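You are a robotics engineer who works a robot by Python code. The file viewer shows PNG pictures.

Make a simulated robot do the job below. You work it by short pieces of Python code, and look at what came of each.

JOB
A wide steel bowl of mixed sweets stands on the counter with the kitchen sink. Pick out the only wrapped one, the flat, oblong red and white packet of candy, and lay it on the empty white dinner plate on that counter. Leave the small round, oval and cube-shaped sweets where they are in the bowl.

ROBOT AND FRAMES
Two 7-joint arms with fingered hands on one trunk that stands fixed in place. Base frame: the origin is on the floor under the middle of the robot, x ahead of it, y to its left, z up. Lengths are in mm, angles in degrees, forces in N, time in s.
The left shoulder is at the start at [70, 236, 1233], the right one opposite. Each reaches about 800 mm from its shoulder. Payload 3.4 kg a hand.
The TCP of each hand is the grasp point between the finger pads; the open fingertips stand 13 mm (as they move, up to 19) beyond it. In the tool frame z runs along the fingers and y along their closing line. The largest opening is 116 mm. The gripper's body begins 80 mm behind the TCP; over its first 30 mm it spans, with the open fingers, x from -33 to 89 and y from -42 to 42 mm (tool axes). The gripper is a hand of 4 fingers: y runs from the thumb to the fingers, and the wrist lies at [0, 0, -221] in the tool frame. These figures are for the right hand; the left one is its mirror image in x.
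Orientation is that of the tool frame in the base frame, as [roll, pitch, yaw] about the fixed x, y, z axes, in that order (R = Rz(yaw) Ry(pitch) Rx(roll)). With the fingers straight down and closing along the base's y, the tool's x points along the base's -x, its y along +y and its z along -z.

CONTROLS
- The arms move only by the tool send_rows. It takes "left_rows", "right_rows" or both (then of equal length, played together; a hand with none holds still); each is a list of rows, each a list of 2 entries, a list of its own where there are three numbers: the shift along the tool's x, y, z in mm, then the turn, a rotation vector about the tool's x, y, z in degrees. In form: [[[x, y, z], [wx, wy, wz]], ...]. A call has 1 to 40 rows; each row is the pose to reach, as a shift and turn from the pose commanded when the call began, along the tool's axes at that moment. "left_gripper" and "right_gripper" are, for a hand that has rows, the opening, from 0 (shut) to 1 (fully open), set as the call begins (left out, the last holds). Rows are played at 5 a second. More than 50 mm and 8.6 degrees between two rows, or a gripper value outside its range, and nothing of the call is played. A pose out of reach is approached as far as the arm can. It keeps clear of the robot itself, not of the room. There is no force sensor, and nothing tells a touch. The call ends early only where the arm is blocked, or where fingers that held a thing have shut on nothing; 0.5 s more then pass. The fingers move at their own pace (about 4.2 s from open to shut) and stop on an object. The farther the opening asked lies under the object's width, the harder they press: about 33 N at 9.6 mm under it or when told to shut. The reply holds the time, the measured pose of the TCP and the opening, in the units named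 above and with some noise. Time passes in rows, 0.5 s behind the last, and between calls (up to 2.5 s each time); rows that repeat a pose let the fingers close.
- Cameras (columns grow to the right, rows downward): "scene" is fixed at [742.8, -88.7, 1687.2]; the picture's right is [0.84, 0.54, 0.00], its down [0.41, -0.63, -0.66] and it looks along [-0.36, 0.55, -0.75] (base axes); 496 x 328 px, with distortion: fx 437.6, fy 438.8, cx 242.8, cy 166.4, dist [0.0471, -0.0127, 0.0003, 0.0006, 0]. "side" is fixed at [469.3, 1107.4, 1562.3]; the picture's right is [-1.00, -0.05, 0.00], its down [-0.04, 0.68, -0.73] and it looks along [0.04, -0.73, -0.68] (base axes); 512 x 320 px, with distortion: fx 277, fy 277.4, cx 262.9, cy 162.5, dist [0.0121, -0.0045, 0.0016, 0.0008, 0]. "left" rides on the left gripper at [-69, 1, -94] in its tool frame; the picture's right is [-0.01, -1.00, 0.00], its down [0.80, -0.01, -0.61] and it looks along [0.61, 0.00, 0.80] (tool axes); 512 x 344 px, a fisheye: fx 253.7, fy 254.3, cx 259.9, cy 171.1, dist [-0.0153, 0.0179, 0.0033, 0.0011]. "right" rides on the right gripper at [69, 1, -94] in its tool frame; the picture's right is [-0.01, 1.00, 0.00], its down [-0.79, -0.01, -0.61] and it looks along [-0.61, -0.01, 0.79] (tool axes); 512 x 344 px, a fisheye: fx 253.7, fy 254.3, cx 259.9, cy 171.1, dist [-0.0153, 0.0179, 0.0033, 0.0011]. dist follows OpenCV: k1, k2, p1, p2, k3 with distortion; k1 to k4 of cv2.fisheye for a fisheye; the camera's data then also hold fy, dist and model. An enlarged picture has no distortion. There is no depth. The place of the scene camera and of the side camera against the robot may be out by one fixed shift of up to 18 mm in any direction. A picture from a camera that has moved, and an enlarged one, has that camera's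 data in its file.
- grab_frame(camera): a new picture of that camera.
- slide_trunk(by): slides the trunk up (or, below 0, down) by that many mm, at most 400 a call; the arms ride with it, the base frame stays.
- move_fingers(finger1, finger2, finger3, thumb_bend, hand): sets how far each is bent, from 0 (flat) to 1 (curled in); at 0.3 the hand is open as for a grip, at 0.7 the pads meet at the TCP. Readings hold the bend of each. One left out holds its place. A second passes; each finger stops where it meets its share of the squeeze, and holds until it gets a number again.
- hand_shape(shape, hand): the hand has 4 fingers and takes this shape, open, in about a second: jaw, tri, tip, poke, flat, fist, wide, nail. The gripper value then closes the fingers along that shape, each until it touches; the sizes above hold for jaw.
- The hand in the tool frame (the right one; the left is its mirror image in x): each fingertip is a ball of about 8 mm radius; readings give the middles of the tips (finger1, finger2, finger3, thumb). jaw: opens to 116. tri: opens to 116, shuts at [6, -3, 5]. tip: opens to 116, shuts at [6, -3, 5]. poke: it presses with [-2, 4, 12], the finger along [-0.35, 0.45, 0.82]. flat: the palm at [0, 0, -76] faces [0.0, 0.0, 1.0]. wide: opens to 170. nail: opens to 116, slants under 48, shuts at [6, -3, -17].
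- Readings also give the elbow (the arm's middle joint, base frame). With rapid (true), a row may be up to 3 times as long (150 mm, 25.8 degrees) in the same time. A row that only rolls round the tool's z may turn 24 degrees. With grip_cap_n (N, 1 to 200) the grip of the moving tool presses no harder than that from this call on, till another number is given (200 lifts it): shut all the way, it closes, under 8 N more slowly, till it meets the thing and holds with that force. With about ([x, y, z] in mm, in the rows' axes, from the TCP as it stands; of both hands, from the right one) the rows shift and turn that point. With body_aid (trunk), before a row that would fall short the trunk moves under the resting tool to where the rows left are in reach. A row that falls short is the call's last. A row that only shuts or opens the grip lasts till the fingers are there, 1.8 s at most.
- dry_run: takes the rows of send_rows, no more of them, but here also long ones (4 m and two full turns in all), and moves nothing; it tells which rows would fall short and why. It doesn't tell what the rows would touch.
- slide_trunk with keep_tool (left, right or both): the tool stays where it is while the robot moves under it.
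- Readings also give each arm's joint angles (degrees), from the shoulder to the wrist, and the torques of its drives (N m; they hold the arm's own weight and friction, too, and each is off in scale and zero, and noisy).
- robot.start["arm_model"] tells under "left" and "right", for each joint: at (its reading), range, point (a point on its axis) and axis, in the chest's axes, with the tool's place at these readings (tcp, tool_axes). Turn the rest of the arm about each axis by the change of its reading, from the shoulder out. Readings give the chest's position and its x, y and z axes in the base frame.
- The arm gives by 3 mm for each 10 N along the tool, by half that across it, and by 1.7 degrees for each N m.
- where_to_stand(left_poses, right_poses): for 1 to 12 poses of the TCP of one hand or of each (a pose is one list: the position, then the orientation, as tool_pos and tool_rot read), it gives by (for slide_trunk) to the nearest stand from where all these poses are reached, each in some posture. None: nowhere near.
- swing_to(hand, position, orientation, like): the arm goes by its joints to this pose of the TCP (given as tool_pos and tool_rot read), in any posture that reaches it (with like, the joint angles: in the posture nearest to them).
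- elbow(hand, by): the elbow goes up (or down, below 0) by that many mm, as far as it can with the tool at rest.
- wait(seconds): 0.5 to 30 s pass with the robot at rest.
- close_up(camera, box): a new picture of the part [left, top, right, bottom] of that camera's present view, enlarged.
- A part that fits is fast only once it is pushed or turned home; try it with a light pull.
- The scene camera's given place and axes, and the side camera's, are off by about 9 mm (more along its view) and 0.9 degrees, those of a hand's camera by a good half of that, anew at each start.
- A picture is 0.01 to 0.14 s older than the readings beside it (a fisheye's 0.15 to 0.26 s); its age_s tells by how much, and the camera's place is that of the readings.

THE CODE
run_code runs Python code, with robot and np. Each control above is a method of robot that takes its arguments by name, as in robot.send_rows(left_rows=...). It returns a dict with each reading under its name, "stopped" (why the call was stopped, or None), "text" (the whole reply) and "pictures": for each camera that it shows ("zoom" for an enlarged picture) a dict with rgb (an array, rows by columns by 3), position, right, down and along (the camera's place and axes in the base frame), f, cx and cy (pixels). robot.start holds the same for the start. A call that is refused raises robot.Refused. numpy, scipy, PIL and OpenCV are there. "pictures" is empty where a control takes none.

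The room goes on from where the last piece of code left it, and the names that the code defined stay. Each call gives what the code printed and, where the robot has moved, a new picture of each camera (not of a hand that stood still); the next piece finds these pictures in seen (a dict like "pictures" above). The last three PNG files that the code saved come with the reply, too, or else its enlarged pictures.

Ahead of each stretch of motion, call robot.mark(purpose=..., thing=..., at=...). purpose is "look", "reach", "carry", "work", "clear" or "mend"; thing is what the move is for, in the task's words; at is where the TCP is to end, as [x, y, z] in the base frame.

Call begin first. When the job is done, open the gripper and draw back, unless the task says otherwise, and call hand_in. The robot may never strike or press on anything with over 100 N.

Request:
begin()

```text
The code runs in /workdir/runs/start0.
clock: 0.0
left_tool_pos: [350.4, 390.1, 1120.6]
left_tool_rot: [-179.9, -0.2, 180.0]
left_width: 115.9
left_shape: jaw
left_bend: [0.3, 0.3, 0.3, 0.3]
left_fingertips: [[-18.3, 66.1, 5.0], [19.4, 66.3, 4.8], [18.8, -65.8, 4.6], [-19.4, -66.4, 5.8]]
left_joint angles: [18.1, 119.0, -11.0, 121.1, -61.8, 83.5, -68.0]
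left_joint torques: [3.42, 5.96, 3.42, -1.7, -0.01, -0.03, 0.02]
left_elbow: [53.1, 479.8, 1362.3]
right_tool_pos: [480.7, 19.0, 1195.8]
right_tool_rot: [-179.9, -0.1, -179.9]
right_width: 115.9
right_shape: jaw
right_bend: [0.3, 0.3, 0.3, 0.3]
right_fingertips: [[18.9, 65.6, 4.5], [-18.7, 65.2, 4.5], [-18.7, -66.4, 5.2], [19.1, -65.9, 5.4]]
right_joint angles: [105.2, 4.5, -75.8, 66.4, -81.7, 109.8, 155.3]
right_joint torques: [12.58, 1.09, 3.9, -0.47, 0.14, 0.18, -0.01]
right_elbow: [331.5, -232.5, 1310.3]
trunk travel left (down, up): [-740.0, 200.0]
chest position: [2.7, 1.2, 1233.2]
chest axes: [[1.0, -0.0002, -0.0023], [0.0002, 1.0, -0.0015], [0.0023, 0.0015, 1.0]]
at 0 s; pictures: scene, right, left, side
```

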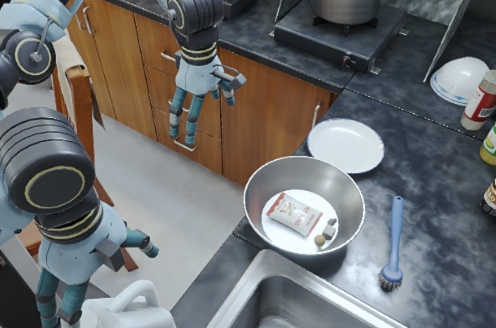

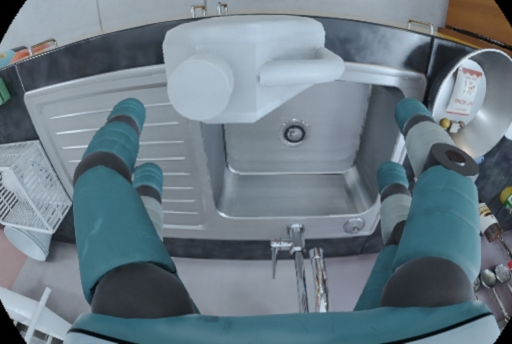

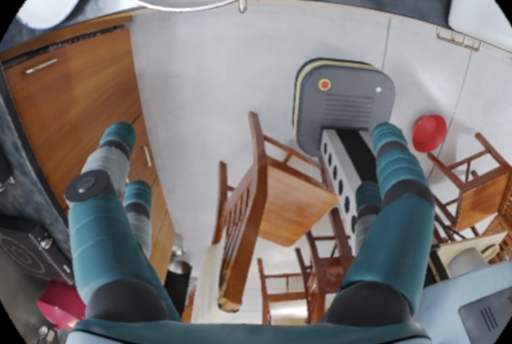

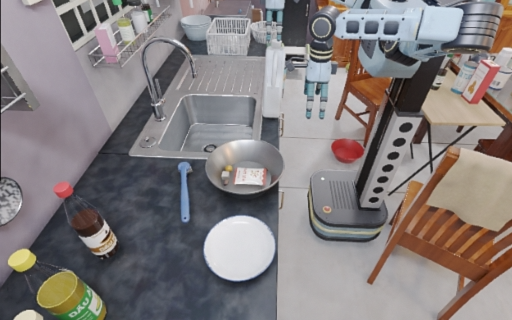

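```python
import PIL.Image as I, pprint
print(robot.start.keys())
for k,p in robot.start['pictures'].items():
    print(k,{a:b for a,b in p.items() if a!='rgb'})
pprint.pprint(robot.start['arm_model'])
z1=robot.close_up(camera='scene',box=[235,145,375,265])
z2=robot.close_up(camera='side',box=[195,130,295,205])
z3=robot.close_up(camera='right',box=[412,40,512,170])
for z in (z1,z2,z3):
    print(z['text'])
    p=z['pictures']['zoom']; print({a:b for a,b in p.items() if a!='rgb'},p['rgb'].shape)
```

```text
dict_keys(['stopped', 'text', 'clock', 'left_tool_pos', 'left_tool_rot', 'left_width', 'left_shape', 'left_bend', 'left_fingertips', 'left_joint angles', 'left_joint torques', 'left_elbow', 'right_tool_pos', 'right_tool_rot', 'right_width', 'right_shape', 'right_bend', 'right_fingertips', 'right_joint angles', 'right_joint torques', 'right_elbow', 'trunk travel left (down, up)', 'chest position', 'chest axes', 'pictures', 'arm_model'])
scene {'position': array([ 742.8,  -88.7, 1687.2]), 'right': array([0.8388, 0.5444, 0.    ]), 'down': array([ 0.4093, -0.6307, -0.6593]), 'along': array([-0.3589,  0.553 , -0.7519]), 'f': 437.6, 'cx': 242.8, 'cy': 166.4, 'fy': 438.8, 'dist': array([ 0.0471, -0.0127,  0.0003,  0.0006,  0.    ]), 'model': 'radial', 'age_s': 0.029}
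right {'position': array([ 411.7,   20.8, 1290.7]), 'right': array([ 0.0086,  1.    , -0.0013]), 'down': array([ 0.7951, -0.006 ,  0.6065]), 'along': array([ 0.6065, -0.0062, -0.7951]), 'f': 253.7, 'cx': 259.9, 'cy': 171.1, 'fy': 254.3, 'dist': array([-0.0153,  0.0179,  0.0033,  0.0011]), 'model': 'fisheye', 'age_s': 0.223}
left {'position': array([ 419.5,  389.9, 1214.7]), 'right': array([ 0.0078, -1.    ,  0.0024]), 'down': array([-0.7944, -0.0047,  0.6074]), 'along': array([-0.6074, -0.0066, -0.7944]), 'f': 253.7, 'cx': 259.9, 'cy': 171.1, 'fy': 254.3, 'dist': array([-0.0153,  0.0179,  0.0033,  0.0011]), 'model': 'fisheye', 'age_s': 0.255}
side {'position': array([ 469.3, 1107.4, 1562.3]), 'right': array([-0.9986, -0.0528,  0.    ]), 'down': array([-0.0361,  0.6829, -0.7296]), 'along': array([ 0.0385, -0.7286, -0.6838]), 'f': 277.0, 'cx': 262.9, 'cy': 162.5, 'fy': 277.4, 'dist': array([ 0.0121, -0.0045,  0.0016,  0.0008,  0.    ]), 'model': 'radial', 'age_s': 0.017}
{'left': {'at': [18.11, 119.02, -10.97, 121.05, -61.77, 83.51, -68.02],
          'axis': [[0.0, -1.0, -0.0015],
                   [0.9498, -0.0005, 0.313],
                   [0.1519, -0.8737, -0.4622],
                   [0.0879, 0.4777, -0.8741],
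                   [-0.9217, 0.3718, 0.1105],
                   [0.3744, 0.9273, 0.0032],
                   [-0.0036, -0.002, 1.0]],
          'point': [[67.1, 167.3, 0.5],
                    [67.1, 234.2, 0.6],
                    [54.7, 305.9, 38.5],
                    [53.8, 475.8, 131.3],
                    [154.2, 462.5, 134.1],
                    [344.4, 385.8, 111.3],
                    [344.6, 385.9, 56.3]],
          'range': [[-66.0, 170.0],
                    [-23.0, 147.0],
                    [-147.0, 147.0],
                    [2.0, 144.0],
                    [-164.0, 164.0],
                    [-115.0, 115.0],
                    [-172.0, 172.0]],
          'slides': [False, False, False, False, False, False, False],
          'tcp': [345.2, 386.2, -110.1],
          'tool_axes': [[-1.0, 0.0001, -0.0036],
                        [0.0, 1.0, 0.002],
                        [0.0036, 0.002, -1.0]]},
 'right': {'at': [105.17, 4.48, -75.78, 66.43, -81.71, 109.8, 155.31],
           'axis': [[0.0, -1.0, -0.0015],
                    [0.264, 0.0015, -0.9645],
                    [0.9616, -0.0784, 0.2631],
                    [-0.2744, -0.2463, 0.9295],
                    [0.3919, 0.8541, 0.342],
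                    [-0.9085, 0.4179, -0.0024],
                    [0.0036, 0.0021, -1.0]],
           'point': [[67.1, -171.1, 0.0],
                     [67.1, -238.0, -0.1],
                     [146.0, -244.4, 21.5],
                     [330.4, -231.7, 79.2],
                     [393.6, -161.9, 116.4],
                     [474.5, 14.3, 187.0],
                     [474.7, 14.5, 132.0]],
           'range': [[-66.0, 170.0],
                     [-23.0, 147.0],
                     [-147.0, 147.0],
                     [2.0, 144.0],
                     [-164.0, 164.0],
                     [-115.0, 115.0],
                     [-172.0, 172.0]],
           'slides': [False, False, False, False, False, False, False],
           'tcp': [475.3, 14.8, -34.4],
           'tool_axes': [[-1.0, 0.0001, -0.0036],
                         [0.0001, 1.0, 0.0021],
                         [0.0036, 0.0021, -1.0]]}}
2.72 times; it has an f, cx and cy of its own
{'position': array([ 742.8,  -88.7, 1687.2]), 'right': array([0.8388, 0.5444, 0.    ]), 'down': array([ 0.4093, -0.6307, -0.6593]), 'along': array([-0.3589,  0.553 , -0.7519]), 'f': 1188.2, 'cx': 79.9, 'cy': 57.8, 'age_s': 0.029} (324, 496, 3)
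4.27 times; it has an f, cx and cy of its own
{'position': array([ 469.3, 1107.4, 1562.3]), 'right': array([-0.9986, -0.0528,  0.    ]), 'down': array([-0.0361,  0.6829, -0.7296]), 'along': array([ 0.0385, -0.7286, -0.6838]), 'f': 1183.8, 'cx': 332.4, 'cy': 138.6, 'age_s': 0.017} (320, 512, 3)
1.89 times; it has an f, cx and cy of its own
{'position': array([ 411.7,   20.8, 1290.7]), 'right': array([ 0.0086,  1.    , -0.0013]), 'down': array([ 0.7951, -0.006 ,  0.6065]), 'along': array([ 0.6065, -0.0062, -0.7951]), 'f': 480.5, 'cx': -329.6, 'cy': 475.2, 'age_s': 0.223} (512, 512, 3)
at 0 s; pictures: 002_zoom.png, 003_zoom.png, 004_zoom.png
```

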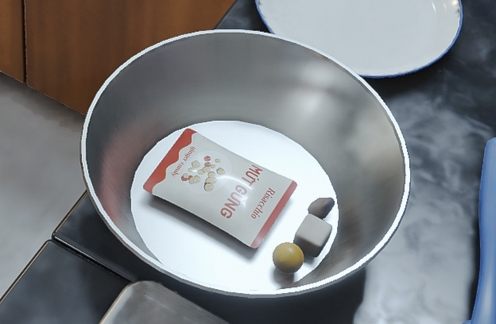

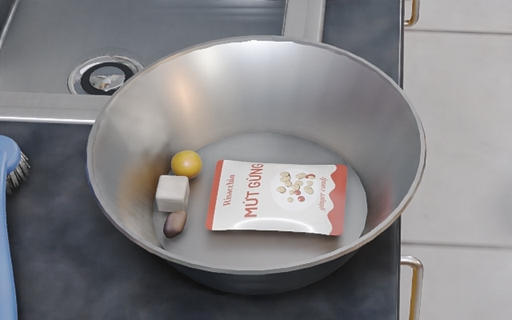

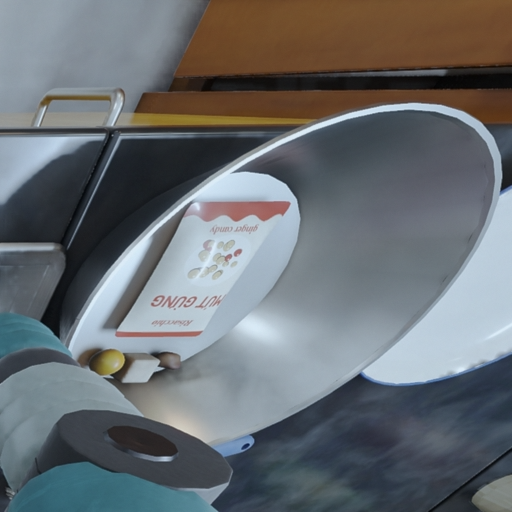

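```python
Z={}
Z['s']=z1['pictures']['zoom'];Z['d']=z2['pictures']['zoom'];Z['r']=z3['pictures']['zoom']
Z['s2']=robot.close_up(camera='scene',box=[258,185,346,253])['pictures']['zoom']
Z['d2']=robot.close_up(camera='side',box=[215,155,275,195])['pictures']['zoom']
Z['r2']=robot.close_up(camera='right',box=[432,60,492,140])['pictures']['zoom']
for k in ('s2','d2','r2'):
    p=Z[k];print({a:b for a,b in p.items() if a!='rgb'},p['rgb'].shape)
    im=I.fromarray(p['rgb']);im.resize((im.width*2,im.height*2),I.BICUBIC).save(k+'.png')
```

```text
{'position': array([ 742.8,  -88.7, 1687.2]), 'right': array([0.8388, 0.5444, 0.    ]), 'down': array([ 0.4093, -0.6307, -0.6593]), 'along': array([-0.3589,  0.553 , -0.7519]), 'f': 2098.1, 'cx': -35.2, 'cy': -88.9, 'age_s': 0.029} (324, 496, 3)
{'position': array([ 469.3, 1107.4, 1562.3]), 'right': array([-0.9986, -0.0528,  0.    ]), 'down': array([-0.0361,  0.6829, -0.7296]), 'along': array([ 0.0385, -0.7286, -0.6838]), 'f': 2217.4, 'cx': 399.2, 'cy': 60.1, 'age_s': 0.017} (320, 512, 3)
{'position': array([ 411.7,   20.8, 1290.7]), 'right': array([ 0.0086,  1.    , -0.0013]), 'down': array([ 0.7951, -0.006 ,  0.6065]), 'along': array([ 0.6065, -0.0062, -0.7951]), 'f': 838.4, 'cx': -682.6, 'cy': 602.6, 'age_s': 0.223} (512, 512, 3)
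at 0 s; pictures: s2.png, d2.png, r2.png
```

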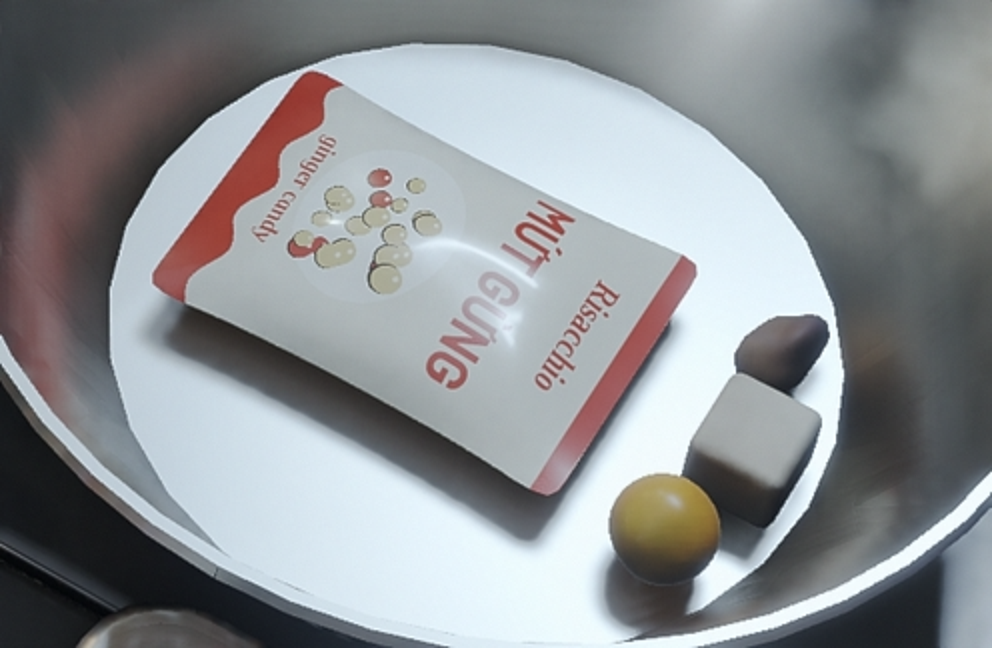

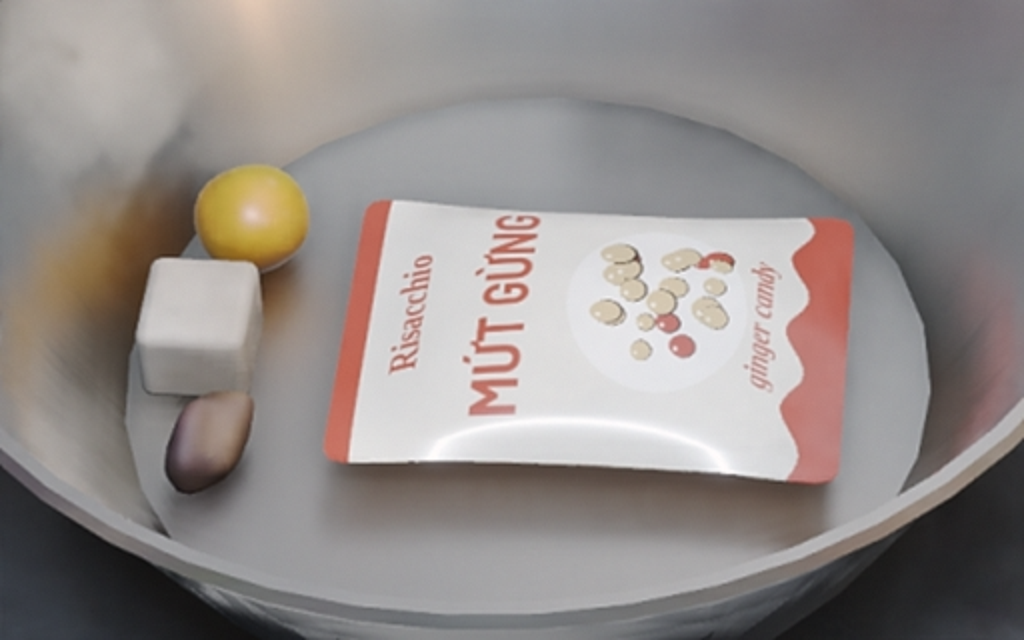

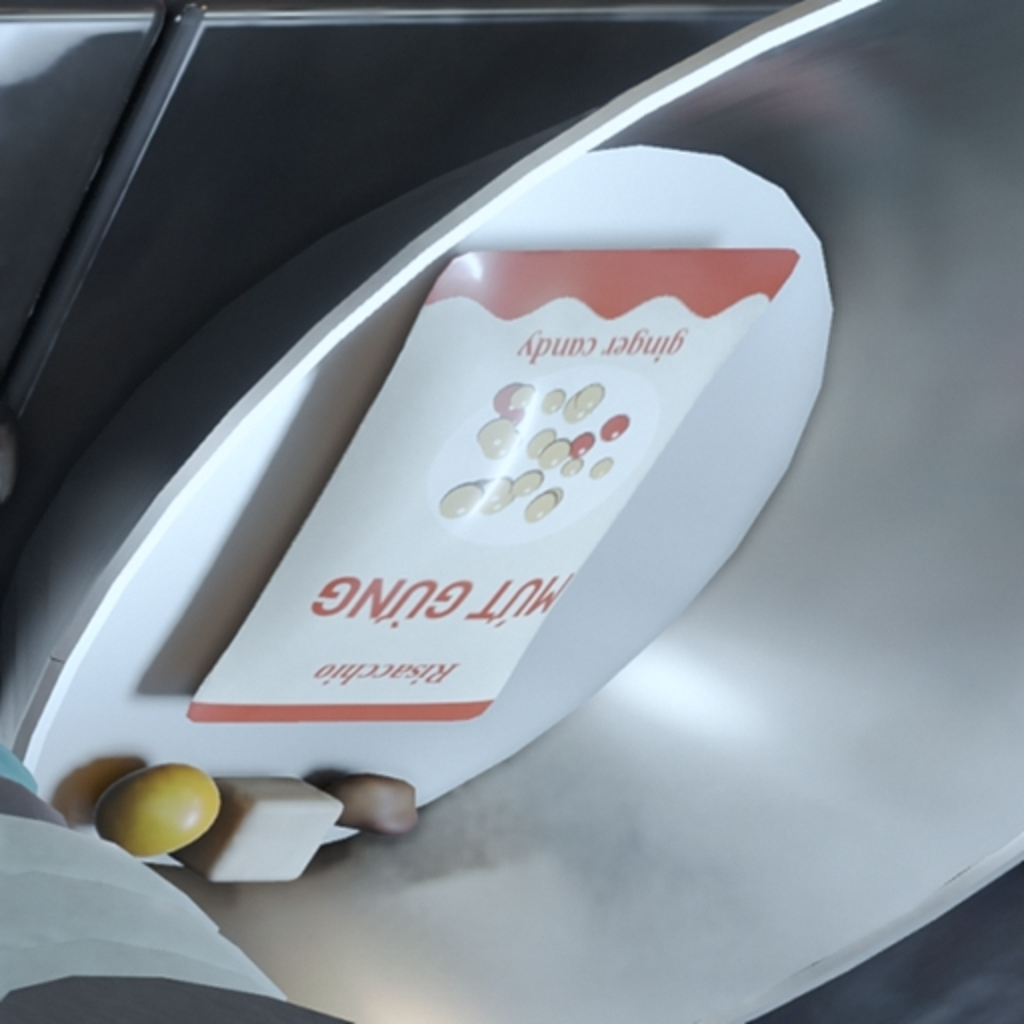

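```python
def ray(p,u,v):
    d=p['right']*(u-p['cx'])/p['f']+p['down']*(v-p['cy'])/p['f']+p['along']
    return np.array(p['position'],float),d/np.linalg.norm(d)
def tri(rs):
    A=np.zeros((3,3));b=np.zeros(3)
    for o,d in rs:
        M=np.eye(3)-np.outer(d,d);A+=M;b+=M@o
    x=np.linalg.solve(A,b)
    return x,[np.linalg.norm(np.cross(x-o,d)) for o,d in rs]
def onz(r,z):
    o,d=r;return o+d*(z-o[2])/d[2]
np.set_printoptions(precision=1,suppress=True)
pts={'A':[(152,283),(853,220),(455,252)],'B':[(312,68),(838,484),(802,250)],'C':[(699,263),(323,462),(484,719)],'D':[(546,497),(371,200),(184,720)],'yel':[(664,529),(252,217),(158,809)],'dot':[(379,178),(682,346),(615,427)],'dot2':[(380,199),(668,322),(582,445)],'dot3':[(385,279),(618,254),(461,500)],'brown':[(782,350),(209,441),(373,803)]}
for k,v in pts.items():
    rs=[ray(Z[c],(u+.5)/2-.5,(w+.5)/2-.5) for c,(u,w) in zip(('s2','d2','r2'),v)]
    x,e=tri(rs);print(k,x,np.array(e),'s+d',tri(rs[:2])[0],'d+r',tri(rs[1:])[0],'s+r',tri(rs[::2])[0])
Z['sp']=robot.close_up(camera='scene',box=[295,105,395,185])['pictures']['zoom']
Z['dp']=robot.close_up(camera='side',box=[190,205,290,290])['pictures']['zoom']
Z['lp']=robot.close_up(camera='left',box=[0,0,260,80])['pictures']['zoom']
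```

```text
A [481.3 412.3 879.8] [ 2.6 12.8 10.6] s+d [487.1 412.  883.2] d+r [482.5 411.9 878.6] s+r [473.1 423.8 864.6]
B [481.2 488.8 878.2] [ 3.1 12.6 10.1] s+d [486.7 488.5 881.6] d+r [482.7 488.3 876.8] s+r [473.3 500.4 865. ]
C [586.8 489.9 877.7] [ 3.9 14.4 10.8] s+d [592.2 488.6 881.8] d+r [589.  490.7 876.9] s+r [580.  498.8 866.3]
D [586.3 412.8 878.6] [ 3.8 14.4 11. ] s+d [591.9 411.4 882.9] d+r [588.4 413.5 877.7] s+r [579.6 421.  866.3]
yel [611.6 420.1 878.1] [ 3.2 14.6 11.7] s+d [617.4 418.5 882.9] d+r [613.4 420.8 877.4] s+r [605.5 429.8 863.8]
dot [514.6 461.9 888.9] [ 3.4 13.5 10.4] s+d [520.1 461.2 892.5] d+r [516.3 461.9 887.7] s+r [507.  471.9 876.7]
dot2 [518.  456.  889.9] [ 3.4 13.4 10.4] s+d [523.5 455.3 893.5] d+r [519.8 456.1 888.7] s+r [510.5 465.8 877.8]
dot3 [529.9 436.8 889.9] [ 3.3 13.7 10.7] s+d [535.6 436.  893.8] d+r [531.7 436.9 888.8] s+r [522.5 446.6 877.1]
brown [612.4 481.7 872.8] [ 3.4 14.5 11.4] s+d [618.  480.2 877.3] d+r [614.3 482.3 872. ] s+r [606.2 491.8 859.4]
at 0 s; pictures: 008_zoom.png, 009_zoom.png, 010_zoom.png
```

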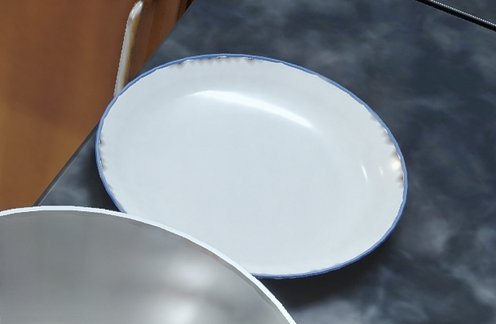

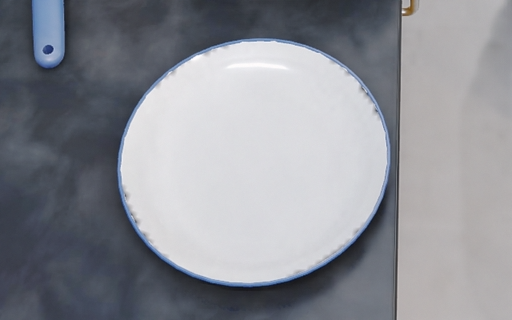

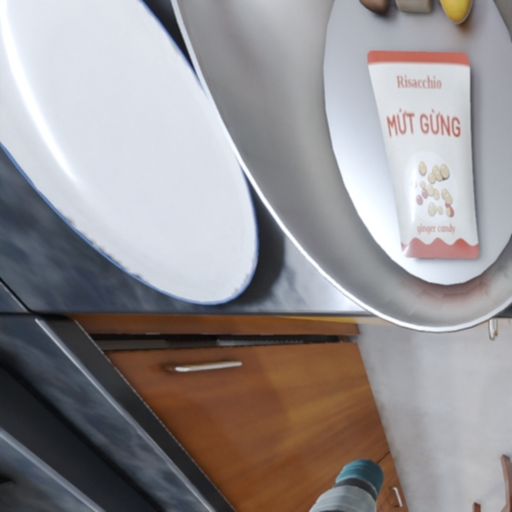

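```python
lp={'A':(479,259),'B':(404,258),'C':(368,51),'D':(470,52),'dot':(419,200)}
for k,(u,v) in lp.items():
    rs=[ray(Z[c],(a+.5)/2-.5,(w+.5)/2-.5) for c,(a,w) in zip(('s2','d2','r2'),pts[k])]+[ray(Z['lp'],u,v)]
    x,e=tri(rs);print(k,x,np.array(e),'l+r',tri(rs[2:]),'l+d',tri([rs[1],rs[3]])[0],'l+s',tri([rs[0],rs[3]])[0])
Z['sf']=robot.close_up(camera='scene',box=[150,70,240,155])['pictures']['zoom']
Z['df']=robot.close_up(camera='side',box=[285,70,350,125])['pictures']['zoom']
Z['sf2']=robot.close_up(camera='scene',box=[20,220,180,328])['pictures']['zoom']
from scipy.spatial.transform import Rotation as Ro
def Rm(r): return Ro.from_euler('xyz',r,degrees=True).as_matrix()
def proj(p,X):
    d=np.array(X)-p['position'];z=d@p['along']
    return np.array([p['cx']+p['f']*(d@p['right'])/z,p['cy']+p['f']*(d@p['down'])/z])
import cv2
s=robot.start
for k in ('sf','df','sf2'):
    im=cv2.resize(Z[k]['rgb'],None,fx=2,fy=2,interpolation=cv2.INTER_CUBIC)
    for h in ('left','right'):
        for t in s[h+'_fingertips']:
            X=np.array(s[h+'_tool_pos'])+Rm(s[h+'_tool_rot'])@np.array(t)
            uv=proj(Z[k],X)*2+.5
            print(k,h,X,uv)
            cv2.circle(im,tuple(int(a) for a in uv),3,(255,0,0),-1)
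    I.fromarray(im).save(k+'.png')
```

```text
A [479.3 416.  878.2] [ 1.9 15.4  8.7  7.8] l+r (array([474. , 422.5, 867.3]), [np.float64(1.6294892918532722), np.float64(1.6294892918533688)]) l+d [483.5 419.9 885.4] l+s [475.1 422.  867.1]
B [479.3 491.3 877.5] [ 1.6 14.8  8.3  6.4] l+r (array([474.1, 497.9, 868.3]), [np.float64(1.5358676387387251), np.float64(1.5358676387387082)]) l+d [483.7 493.2 881.4] l+s [475.2 497.4 868.8]
C [584.8 491.9 875.9] [ 2.6 16.9  8.3  6.7] l+r (array([579.1, 495.2, 871.1]), [np.float64(1.1171953251170708), np.float64(1.1171953251171207)]) l+d [590.2 492.6 876.8] l+s [581.2 495.9 869. ]
D [584.6 415.9 876.2] [ 3.2 17.   8.4  7.4] l+r (array([580.2, 421. , 868.3]), [np.float64(1.5106769306213164), np.float64(1.5106769306212642)]) l+d [589.4 417.9 879.6] l+s [581.1 420.2 868. ]
dot [512.7 465.1 887.7] [ 2.6 15.8  8.5  7.1] l+r (array([508.2, 471.9, 878. ]), [np.float64(1.746942770256881), np.float64(1.7469427702568012)]) l+d [517.2 467.6 892.3] l+s [508.8 470.8 879. ]
sf left [ 368.7  456.2 1115.4] [795.3 271.7]
sf left [ 331.   456.4 1115.8] [676.1 218.6]
sf left [ 331.6  324.3 1116.2] [361.6 518.2]
sf left [ 369.8  323.7 1114.8] [487.7 586.1]
sf right [ 461.7   84.6 1191.2] [  28.7 1340.7]
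sf right [ 499.3   84.2 1191.2] [ 197.5 1449.9]
sf right [ 499.5  -47.4 1190.7] [-397.9 2135.6]
sf right [ 461.7  -46.9 1190.5] [-574.9 1990.9]
df left [ 368.7  456.2 1115.4] [437.8 598.2]
df left [ 331.   456.4 1115.8] [596.  602.3]
df left [ 331.6  324.3 1116.2] [540.4 318.9]
df left [ 369.8  323.7 1114.8] [397.4 318.3]
df right [ 461.7   84.6 1191.2] [  76.2 -304.9]
df right [ 499.3   84.2 1191.2] [ -45.2 -307.4]
df right [ 499.5  -47.4 1190.7] [ -32.2 -449.5]
df right [ 461.7  -46.9 1190.5] [  79.1 -446.7]
sf2 left [ 368.7  456.2 1115.4] [1299.2 -686.1]
sf2 left [ 331.   456.4 1115.8] [1205. -728.]
sf2 left [ 331.6  324.3 1116.2] [ 956.8 -491.5]
sf2 left [ 369.8  323.7 1114.8] [1056.3 -437.9]
sf2 right [ 461.7   84.6 1191.2] [694.  157.8]
sf2 right [ 499.3   84.2 1191.2] [827.2 244. ]
sf2 right [ 499.5  -47.4 1190.7] [357.2 785.3]
sf2 right [ 461.7  -46.9 1190.5] [217.4 671.1]
at 0 s; pictures: sf.png, df.png, sf2.png
```

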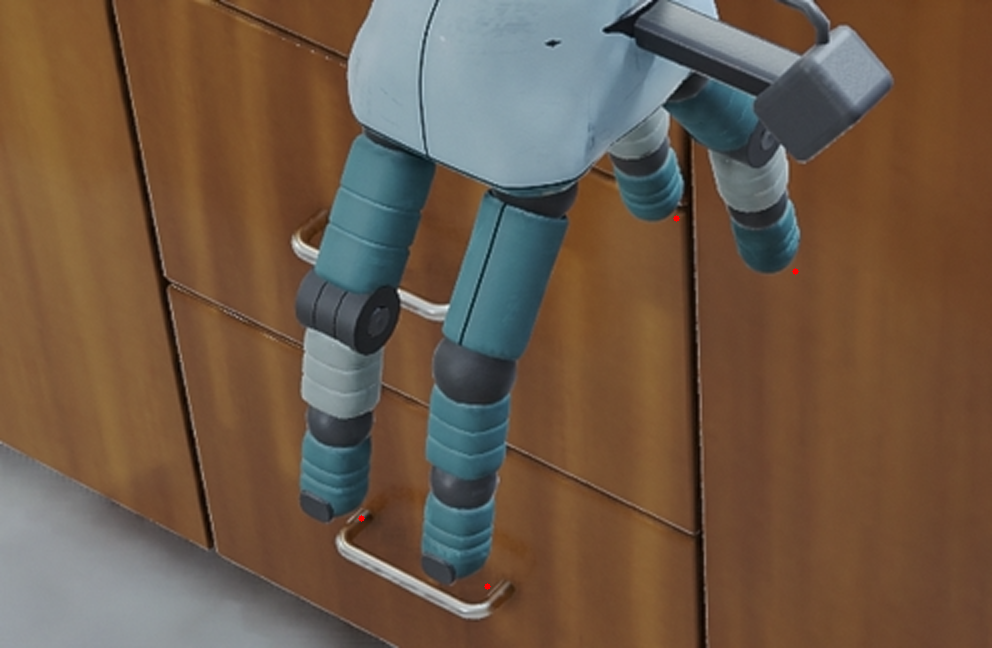

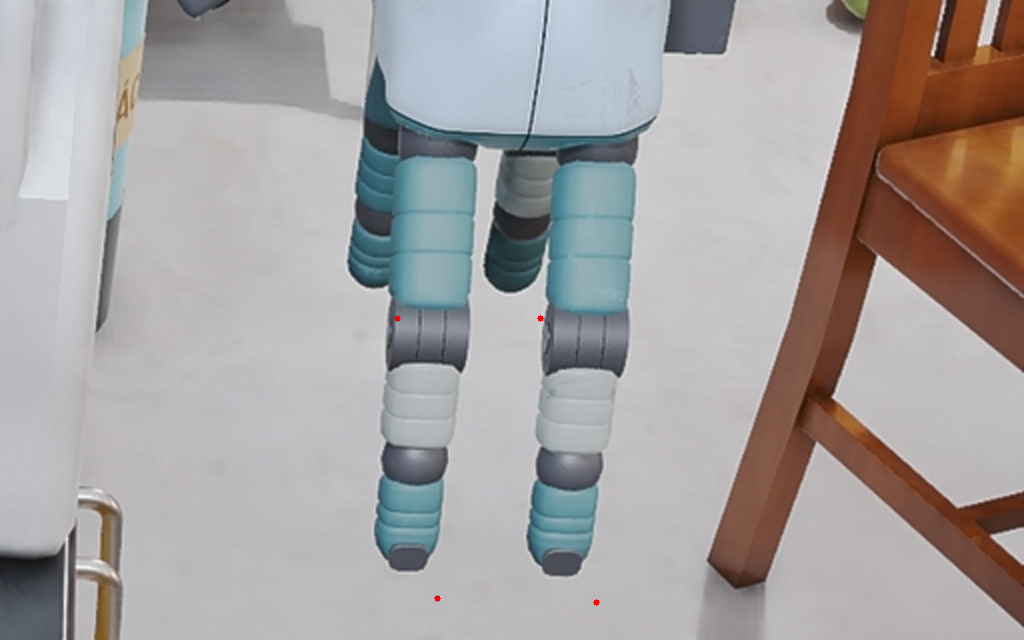

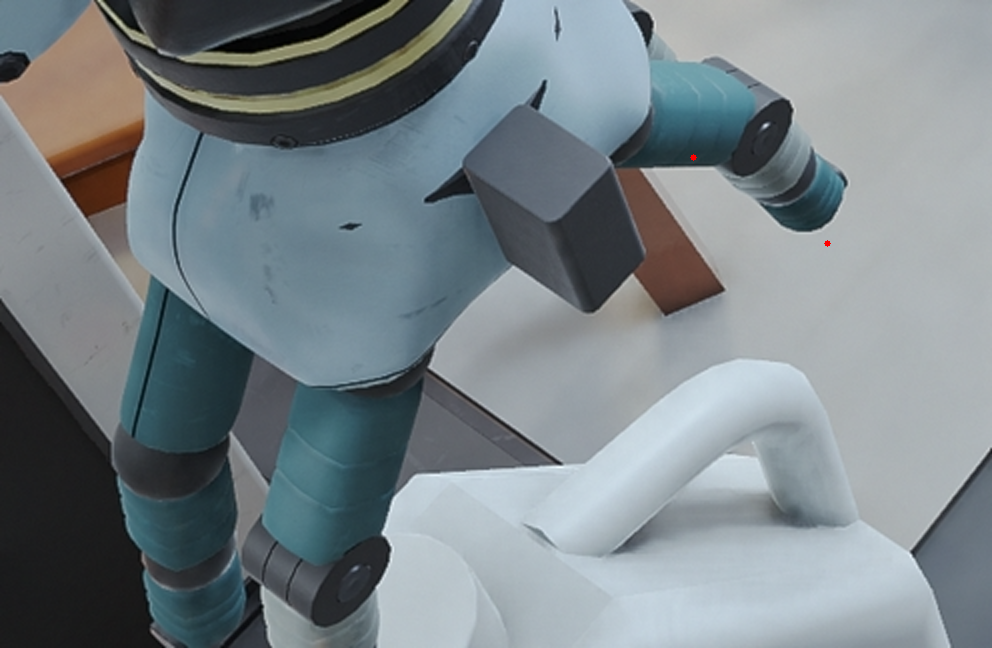

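```python
from scipy.optimize import least_squares
h2=lambda uv:((uv[0]+.5)/2-.5,(uv[1]+.5)/2-.5)
camof={'s':0,'d':1,'r':2,'l':3}
def adj(p,c):
    q=dict(p);R=Ro.from_rotvec(np.radians(c[3:])).as_matrix()
    q['position']=p['position']+c[:3]
    for a in ('right','down','along'):q[a]=R@p[a]
    return q
names=list(pts)
obs=[]
for k in names:
    for c,uv in zip(('s2','d2','r2'),pts[k]):obs.append((k,c,h2(uv)))
for k,uv in lp.items():obs.append((k,'lp',uv))
LT=[np.array(s['left_tool_pos'])+Rm(s['left_tool_rot'])@np.array(t) for t in s['left_fingertips']]
fix=[(X,'sf',h2(uv)) for X,uv in zip(LT,[(766,243),(648,191),(333,489),(457,551)])]+[(X,'df',h2(uv)) for X,uv in zip(LT,[(405,540),(558,545),(510,267),(374,265)])]+[(np.array([499.3,84.2,1191.2]),'sf2',h2((808,194)))]
def res(x):
    C=x[:24].reshape(4,6);sh=x[24:27];P=dict(zip(names,x[27:].reshape(-1,3)))
    r=[]
    for k,c,uv in obs:
        p=adj(Z[c],C[camof[c[0]]]);o,d=ray(p,*uv);r+=list(np.cross(P[k]-o,d)/0.7)
    for X,c,uv in fix:
        p=adj(Z[c],C[camof[c[0]]]);o,d=ray(p,*uv);r+=list(np.cross(X-o,d)/1.5)
    for i in range(4):
        r+=list((C[i,:3]-(sh if i<2 else 0))/(5.5 if i<2 else 3))+list(C[i,3:]/(.55 if i<2 else .3))
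    r+=list(sh/8)
    return np.array(r)
x0=np.r_[np.zeros(27),np.tile([530,450,870],len(names))]
so=least_squares(res,x0);C=so.x[:24].reshape(4,6);print(C,so.x[24:27],so.cost)
P=dict(zip(names,so.x[27:].reshape(-1,3)));print(P)
A=lambda c:adj(Z[c],C[camof[c[0]]])
def circ(ob,x0):
    def f(x):
        return [np.linalg.norm(onz(ray(A(c),*uv),x[2])[:2]-x[:2])-x[3] for c,l in ob.items() for uv in l]
    o=least_squares(f,x0);return o.x,o.fun
print('rim',circ({'s':[(81,150),(225,29),(410,185),(265,298),(120,68),(340,65),(372,255),(130,250)],'d':[(87,160),(260,36),(426,150),(250,274),(130,238),(380,72)],'r':[(501,175),(420,103),(300,128),(362,372)],'lp':[(172,0),(245,170),(440,333),(360,309)]},[540,450,950,120]))
print('floor',circ({'s2':[h2(a) for a in [(109,310),(450,43),(844,370),(700,125),(200,125),(170,500),(775,550)]],'d2':[h2(a) for a in [(560,97),(931,390),(126,400),(780,165),(330,143)]],'r2':[h2(a) for a in [(640,145),(833,310),(740,545)]],'lp':[(324,80),(440,285),(350,200)]},[540,450,860,80]))
print('plate',circ({'sp':[(96,150),(220,54),(408,185),(285,279),(340,88),(130,84),(370,252)],'dp':[(118,170),(255,38),(390,155),(245,287),(160,256),(345,66)],'lp':[(210,305),(259,240),(100,253),(0,146)]},[540,650,870,90]))
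```

```text
[[ 8.  -5.9 -8.1  0.3  0.1 -0.2]
 [-1.3  1.8 -6.7  0.5  0.6 -0.2]
 [ 5.2 -1.8 -0.3 -0.2 -0.2 -0.4]
 [ 4.8 -2.8 -0.3 -0.1 -0.3 -0.1]] [ 2.7 -1.7 -6. ] 17.754837242210478
{'A': array([482.9, 419.2, 865.4]), 'B': array([483.2, 495.9, 864.9]), 'C': array([590.1, 494.9, 864.7]), 'D': array([589.5, 417.8, 864.9]), 'yel': array([615. , 424.6, 864.5]), 'dot': array([517. , 468.7, 875.6]), 'dot2': array([520.4, 462.4, 876.5]), 'dot3': array([532.4, 442.8, 876.4]), 'brown': array([616. , 486.7, 859.7])}
rim (array([551.9, 456.9, 924.4, 130.1]), array([-0.8,  1.8,  0.1,  2.7, -0.4, -2.9, -0.7,  1.1, -1.5, -0.1, -0. ,
        0.6, -0.1, -1.3,  1.4, -0.9, -1. ,  2.3, -0.9, -0.9, -0.5,  2.1]))
floor (array([551. , 457.4, 852. ,  87.2]), array([-0.1,  0.4, -0.2, -0.3,  0.7,  0.7,  0.3,  1.1, -0.4, -0.4, -1.7,
        0.1, -0.4,  0.1, -0. , -0.7, -0.2,  1. ]))
plate (array([543.7, 718.9, 867. ,  98.6]), array([-1.1,  2.3,  0.3,  0.9, -0.9,  0.1,  0.3, -0.7,  0.2, -0.8,  0.2,
       -0.7, -0.7,  0.3,  0.5,  0.2, -0.4]))
at 0 s; pictures: none, as the robot has not moved
```

```python
R0=np.diag([-1.,1,-1])
def ori(th,yaw): return Ro.from_euler('z',yaw,degrees=True).as_matrix()@Ro.from_euler('y',-th,degrees=True).as_matrix()@R0
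def eul(R): return Ro.from_matrix(R).as_euler('xyz',degrees=True)
cmdp=np.array(s['left_tool_pos']);cmdR=Rm(s['left_tool_rot'])
def rows(poses): return [[list(map(float,cmdR.T@(p-cmdp))),list(map(float,Ro.from_matrix(cmdR.T@R).as_rotvec(degrees=True)))] for p,R in poses]
off=np.array([19,0,10.5])
def tcp(c,R): return np.array(c,float)-R@off
for th in (0,25,35,40,43,46):
    R1=ori(th,0);R2=ori(th,45)
    g=tcp([536,457,863],R1);pl=tcp([542,717,865],R2)
    print(th,robot.where_to_stand(left_poses=[list(g)+list(eul(R1)),list(pl)+list(eul(R2))])['text'])
    print('   ',robot.dry_run(left_rows=rows([(g+[0,0,110],R1),(g,R1),(g+[0,0,110],R1),(pl+[0,0,100],R2),(pl,R2)]))['text'])
zz=robot.close_up(camera='side',box=[235,0,315,125])
```

```text
0 by: None
    left hand would fall short: row 4, 5 (row 4: the arm is stretched; short by 168.0 mm and 28.0 degrees; no clear posture reaches the last pose from here; with body_aid the robot looks for a place from which the rows are in reach)
left fingertips at the last pose, as now bent (base frame): [[522.0, 789.0, 872.0], [495.0, 763.0, 872.0], [588.0, 669.0, 872.0], [615.0, 696.0, 872.0]]
25 by: None
    left hand would fall short: row 4, 5 (row 4: the arm is stretched; short by 17.0 mm and 3.0 degrees; no clear posture reaches the last pose from here; with body_aid the robot looks for a place from which the rows are in reach)
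left fingertips at the last pose, as now bent (base frame): [[518.0, 785.0, 887.0], [493.0, 761.0, 871.0], [587.0, 668.0, 871.0], [611.0, 692.0, 888.0]]
35 by: None
    every row is in reach
left fingertips at the last pose, as now bent (base frame): [[515.0, 782.0, 893.0], [493.0, 760.0, 871.0], [586.0, 667.0, 871.0], [608.0, 689.0, 893.0]]
40 by: -100.0
    every row is in reach
left fingertips at the last pose, as now bent (base frame): [[513.0, 781.0, 895.0], [492.0, 760.0, 870.0], [586.0, 667.0, 871.0], [606.0, 687.0, 895.0]]
43 by: -100.0
    every row is in reach
left fingertips at the last pose, as now bent (base frame): [[512.0, 780.0, 896.0], [492.0, 760.0, 870.0], [586.0, 667.0, 870.0], [605.0, 686.0, 896.0]]
46 by: -200.0
    every row is in reach
left fingertips at the last pose, as now bent (base frame): [[511.0, 778.0, 898.0], [492.0, 760.0, 870.0], [585.0, 666.0, 870.0], [604.0, 685.0, 898.0]]
at 0 s; pictures: scene, side, 026_zoom.png
```

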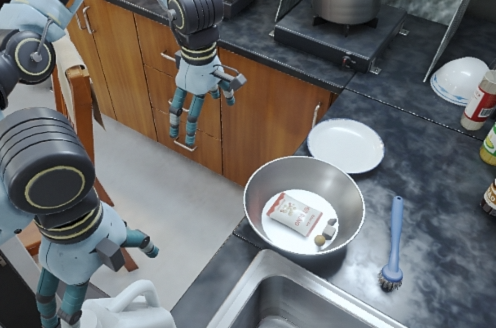

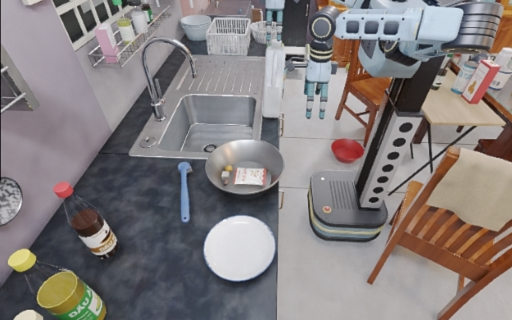

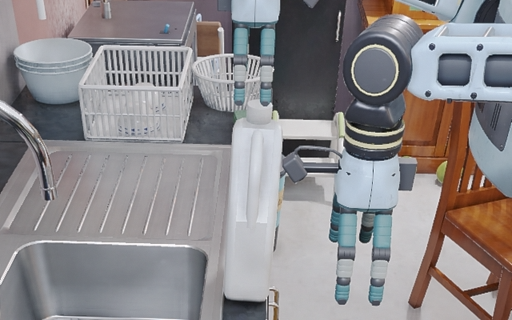

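```python
Z['dj']=zz['pictures']['zoom']
def fray(p,u,v):
    K=np.array([[p['f'],0,p['cx']],[0,p['fy'],p['cy']],[0,0,1]])
    x,y=cv2.fisheye.undistortPoints(np.array([[[u,v]]],float),K,np.array(p['dist']))[0,0]
    d=p['right']*x+p['down']*y+p['along'];return p['position'],d/np.linalg.norm(d)
print('cap',tri([ray(A('dj'),259,106),fray(adj(s['pictures']['right'],C[2]),196,88)]))
for th in (30,33,36,38,40,42):
    out=[]
    for ex in (0,10,20,30):
        R1=ori(th,0);R2=ori(th,45)
        g=tcp([536,457,863],R1);pl=tcp([543+ex*.7,718+ex*.7,863],R2)
        t=robot.dry_run(left_rows=rows([(g+[0,0,110],R1),(g,R1),(g+[0,0,110],R1),(pl+[0,0,60],R2),(pl,R2)]))['text']
        out.append(t.split('\n')[0][:110])
    print(th,out)
```

```text
cap (array([ 465.9,  -22.3, 1141.7]), [np.float64(0.1167762673981433), np.float64(0.11677626739844761)])
30 ['left hand would fall short: row 5 (row 5: the arm is stretched; short by 61.0 mm and 0.0 degrees; the last pos', 'left hand would fall short: row 4, 5 (row 4: the arm is stretched; short by 15.0 mm and 2.0 degrees; no clear ', 'left hand would fall short: row 4, 5 (row 4: the arm is stretched; short by 28.0 mm and 4.0 degrees; no clear ', 'left hand would fall short: row 4, 5 (row 4: the arm is stretched; short by 40.0 mm and 6.0 degrees; no clear ']
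33 ['left hand would fall short: row 5 (row 5: the arm is stretched; short by 21.0 mm and 0.0 degrees; the last pos', 'left hand would fall short: row 5 (row 5: the arm is stretched; short by 61.0 mm and 0.0 degrees; the last pos', 'left hand would fall short: row 4, 5 (row 4: the arm is stretched; short by 13.0 mm and 2.0 degrees; no clear ', 'left hand would fall short: row 4, 5 (row 4: the arm is stretched; short by 27.0 mm and 4.0 degrees; no clear ']
36 ['every row is in reach', 'left hand would fall short: row 5 (row 5: the arm is stretched; short by 21.0 mm and 0.0 degrees; the last pos', 'left hand would fall short: row 5 (row 5: the arm is stretched; short by 61.0 mm and 0.0 degrees; the last pos', 'left hand would fall short: row 4, 5 (row 4: the arm is stretched; short by 15.0 mm and 2.0 degrees; no clear ']
38 ['every row is in reach', 'left hand would fall short: row 5 (row 5: the arm is stretched; short by 8.0 mm and 0.0 degrees; the last pose', 'left hand would fall short: row 5 (row 5: the arm is stretched; short by 39.0 mm and 0.0 degrees; the last pos', 'left hand would fall short: row 4, 5 (row 4: the arm is stretched; short by 7.0 mm and 1.0 degrees; the last p']
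40 ['every row is in reach', 'every row is in reach', 'left hand would fall short: row 5 (row 5: the arm is stretched; short by 21.0 mm and 0.0 degrees; the last pos', 'left hand would fall short: row 5 (row 5: the arm is stretched; short by 57.0 mm and 0.0 degrees; the last pos']
42 ['every row is in reach', 'every row is in reach', 'left hand would fall short: row 5 (row 5: the arm is stretched; short by 6.0 mm and 0.0 degrees; the last pose', 'left hand would fall short: row 5 (row 5: the arm is stretched; short by 36.0 mm and 0.0 degrees; the last pos']
at 0 s; pictures: scene, side
```

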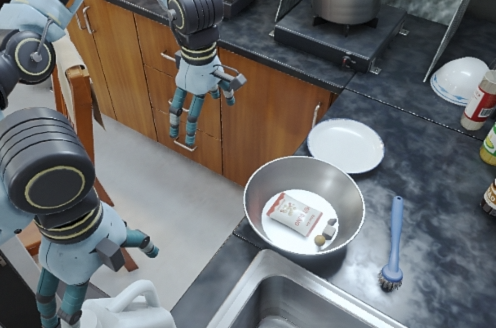

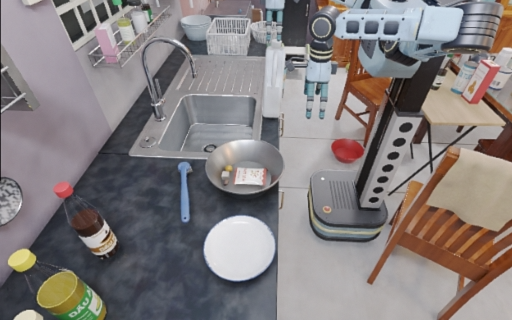

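```python
from scipy.spatial.transform import Slerp
TH=41
def ease(n): 
    t=np.arange(1,n+1)/n;return t*t*(3-2*t)
def line(p,R,n):
    sl=Slerp([0,1],Ro.from_matrix([cmdR,R]))
    return [(cmdp+(p-cmdp)*t,sl(t).as_matrix()) for t in ease(n)]
def go(poses,**kw):
    global cmdp,cmdR,last
    last=robot.send_rows(left_rows=rows(poses),**kw)
    cmdp,cmdR=poses[-1][0].copy(),poses[-1][1].copy()
    print(last['text']);print('stopped',last['stopped'])
    return last
R1=ori(TH,0)
pre=tcp([530,457,935],R1)
ps=line(pre,R1,13)
print(robot.dry_run(left_rows=rows(ps))['text'])
robot.mark(purpose='reach',thing='red and white packet of candy',at=[float(a) for a in tcp([536,457,863],R1)])
r1=go(ps,left_gripper=0.87)
```

```text
every row is in reach
left fingertips at the last pose, as now bent (base frame): [[554.0, 522.0, 965.0], [526.0, 522.0, 940.0], [526.0, 390.0, 940.0], [554.0, 390.0, 965.0]]
clock: 4.0
left_tool_pos: [536.2, 456.6, 957.1]
left_tool_rot: [179.9, 41.3, 179.9]
left_width: 102.4
left_shape: jaw
left_bend: [0.36, 0.36, 0.36, 0.34]
left_fingertips: [[-19.4, 58.6, 4.8], [18.6, 58.3, 4.9], [19.4, -57.8, 5.4], [-19.4, -59.9, 5.6]]
left_joint angles: [6.7, 86.6, -23.4, 104.2, -115.9, 35.9, -63.0]
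left_joint torques: [4.73, 8.33, 4.45, 0.58, -0.05, -0.48, 0.09]
left_elbow: [101.6, 507.7, 1211.9]
right_tool_pos: [480.8, 18.7, 1195.8]
right_tool_rot: [-179.9, -0.1, -179.9]
right_width: 115.9
right_shape: jaw
right_bend: [0.3, 0.3, 0.3, 0.3]
right_fingertips: [[18.9, 65.6, 4.5], [-18.7, 65.2, 4.5], [-18.7, -66.4, 5.2], [19.1, -65.9, 5.4]]
right_joint angles: [105.2, 4.5, -75.8, 66.5, -81.7, 109.9, 155.3]
right_joint torques: [12.49, 1.11, 3.5, -0.33, 0.22, 0.17, -0.03]
right_elbow: [331.5, -232.5, 1310.3]
left joints allow a turn about the tool's z of: [110.0, -290.0]
trunk travel left (down, up): [-740.0, 200.0]
chest position: [2.9, 1.4, 1233.2]
chest axes: [[1.0, 0.0, -0.0025], [0.0, 1.0, -0.0017], [0.0025, 0.0017, 1.0]]
stopped None
at 4 s; pictures: scene, left, side
```

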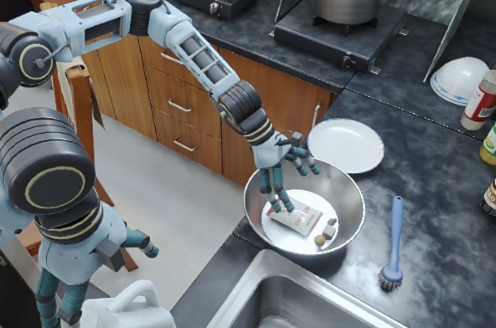

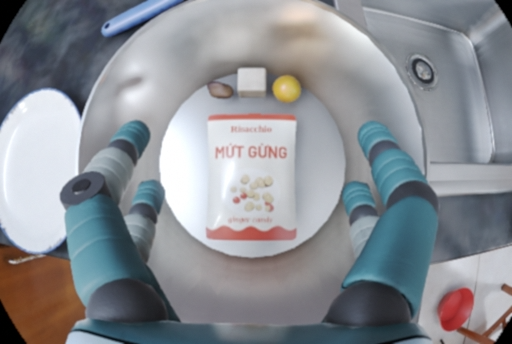

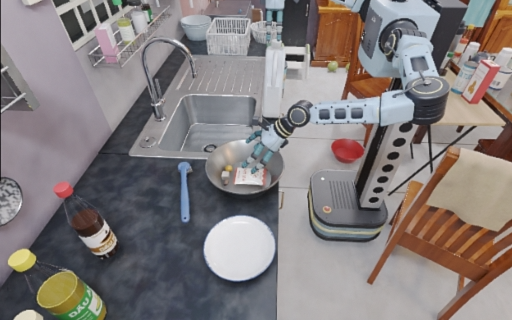

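```python
Z['l3']=robot.close_up(camera='left',box=[125,60,385,270])['pictures']['zoom']
Z['s3']=robot.close_up(camera='scene',box=[245,150,345,230])['pictures']['zoom']
Z['d3']=robot.close_up(camera='side',box=[215,125,290,190])['pictures']['zoom']
def tips(r): return [np.array(r['left_tool_pos'])+Rm(r['left_tool_rot'])@np.array(t) for t in r['left_fingertips']]
def show(k,X,cam=None):
    im=cv2.resize(Z[k]['rgb'],None,fx=2,fy=2,interpolation=cv2.INTER_CUBIC)
    for x in X:
        uv=proj(cam or A(k),x)*2+.5;print(k,x,uv)
        cv2.circle(im,tuple(int(round(a)) for a in uv),2,(0,0,255),-1)
    I.fromarray(im).save(k+'.png')
X=tips(r1)+[P[k] for k in ('A','B','C','D','dot','yel')]
show('l3',X,Z['l3']);show('s3',X);show('d3',X)
print({a:b for a,b in Z['l3'].items() if a!='rgb'})
```

```text
l3 [554.  515.2 966.4] [ 83.5 370.4]
l3 [525.5 514.9 941.2] [162.8 590.7]
l3 [525.2 398.8 940.2] [894.1 595.4]
l3 [554.4 396.7 965.6] [987.8 372.6]
l3 [482.9 419.2 865.4] [684.2 768.4]
l3 [483.2 495.9 864.9] [371.2 766. ]
l3 [590.1 494.9 864.7] [382.3 338.1]
l3 [589.5 417.8 864.9] [685.9 341.6]
l3 [517.  468.7 875.6] [480.6 629.4]
l3 [615.  424.6 864.5] [658.2 244.8]
s3 [554.  515.2 966.4] [689.8 171.1]
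s3 [525.5 514.9 941.2] [583.2 189.3]
s3 [525.2 398.8 940.2] [371.5 481.3]
s3 [554.4 396.7 965.6] [477.3 478.6]
s3 [482.9 419.2 865.4] [258.2 523. ]
s3 [483.2 495.9 864.9] [394.4 342.3]
s3 [590.1 494.9 864.7] [726.6 508.4]
s3 [589.5 417.8 864.9] [598.1 705.2]
s3 [517.  468.7 875.6] [454.7 434.2]
s3 [615.  424.6 864.5] [695.  732.1]
d3 [554.  515.2 966.4] [410.5 410.5]
d3 [525.5 514.9 941.2] [504.6 470.9]
d3 [525.2 398.8 940.2] [532.  231.3]
d3 [554.4 396.7 965.6] [445.3 166.7]
d3 [482.9 419.2 865.4] [648.4 431.9]
d3 [483.2 495.9 864.9] [638.4 593.6]
d3 [590.1 494.9 864.7] [322.8 578.1]
d3 [589.5 417.8 864.9] [351.5 417.6]
d3 [517.  468.7 875.6] [543.4 508.8]
d3 [615.  424.6 864.5] [278.4 429. ]
{'position': array([ 524.8,  456.6, 1074.3]), 'right': array([ 0., -1.,  0.]), 'down': array([-1. , -0. , -0.1]), 'along': array([ 0.1, -0. , -1. ]), 'f': 419.9, 'cx': 267.6, 'cy': 269.5, 'age_s': 0.255}
at 4 s; pictures: l3.png, s3.png, d3.png
```

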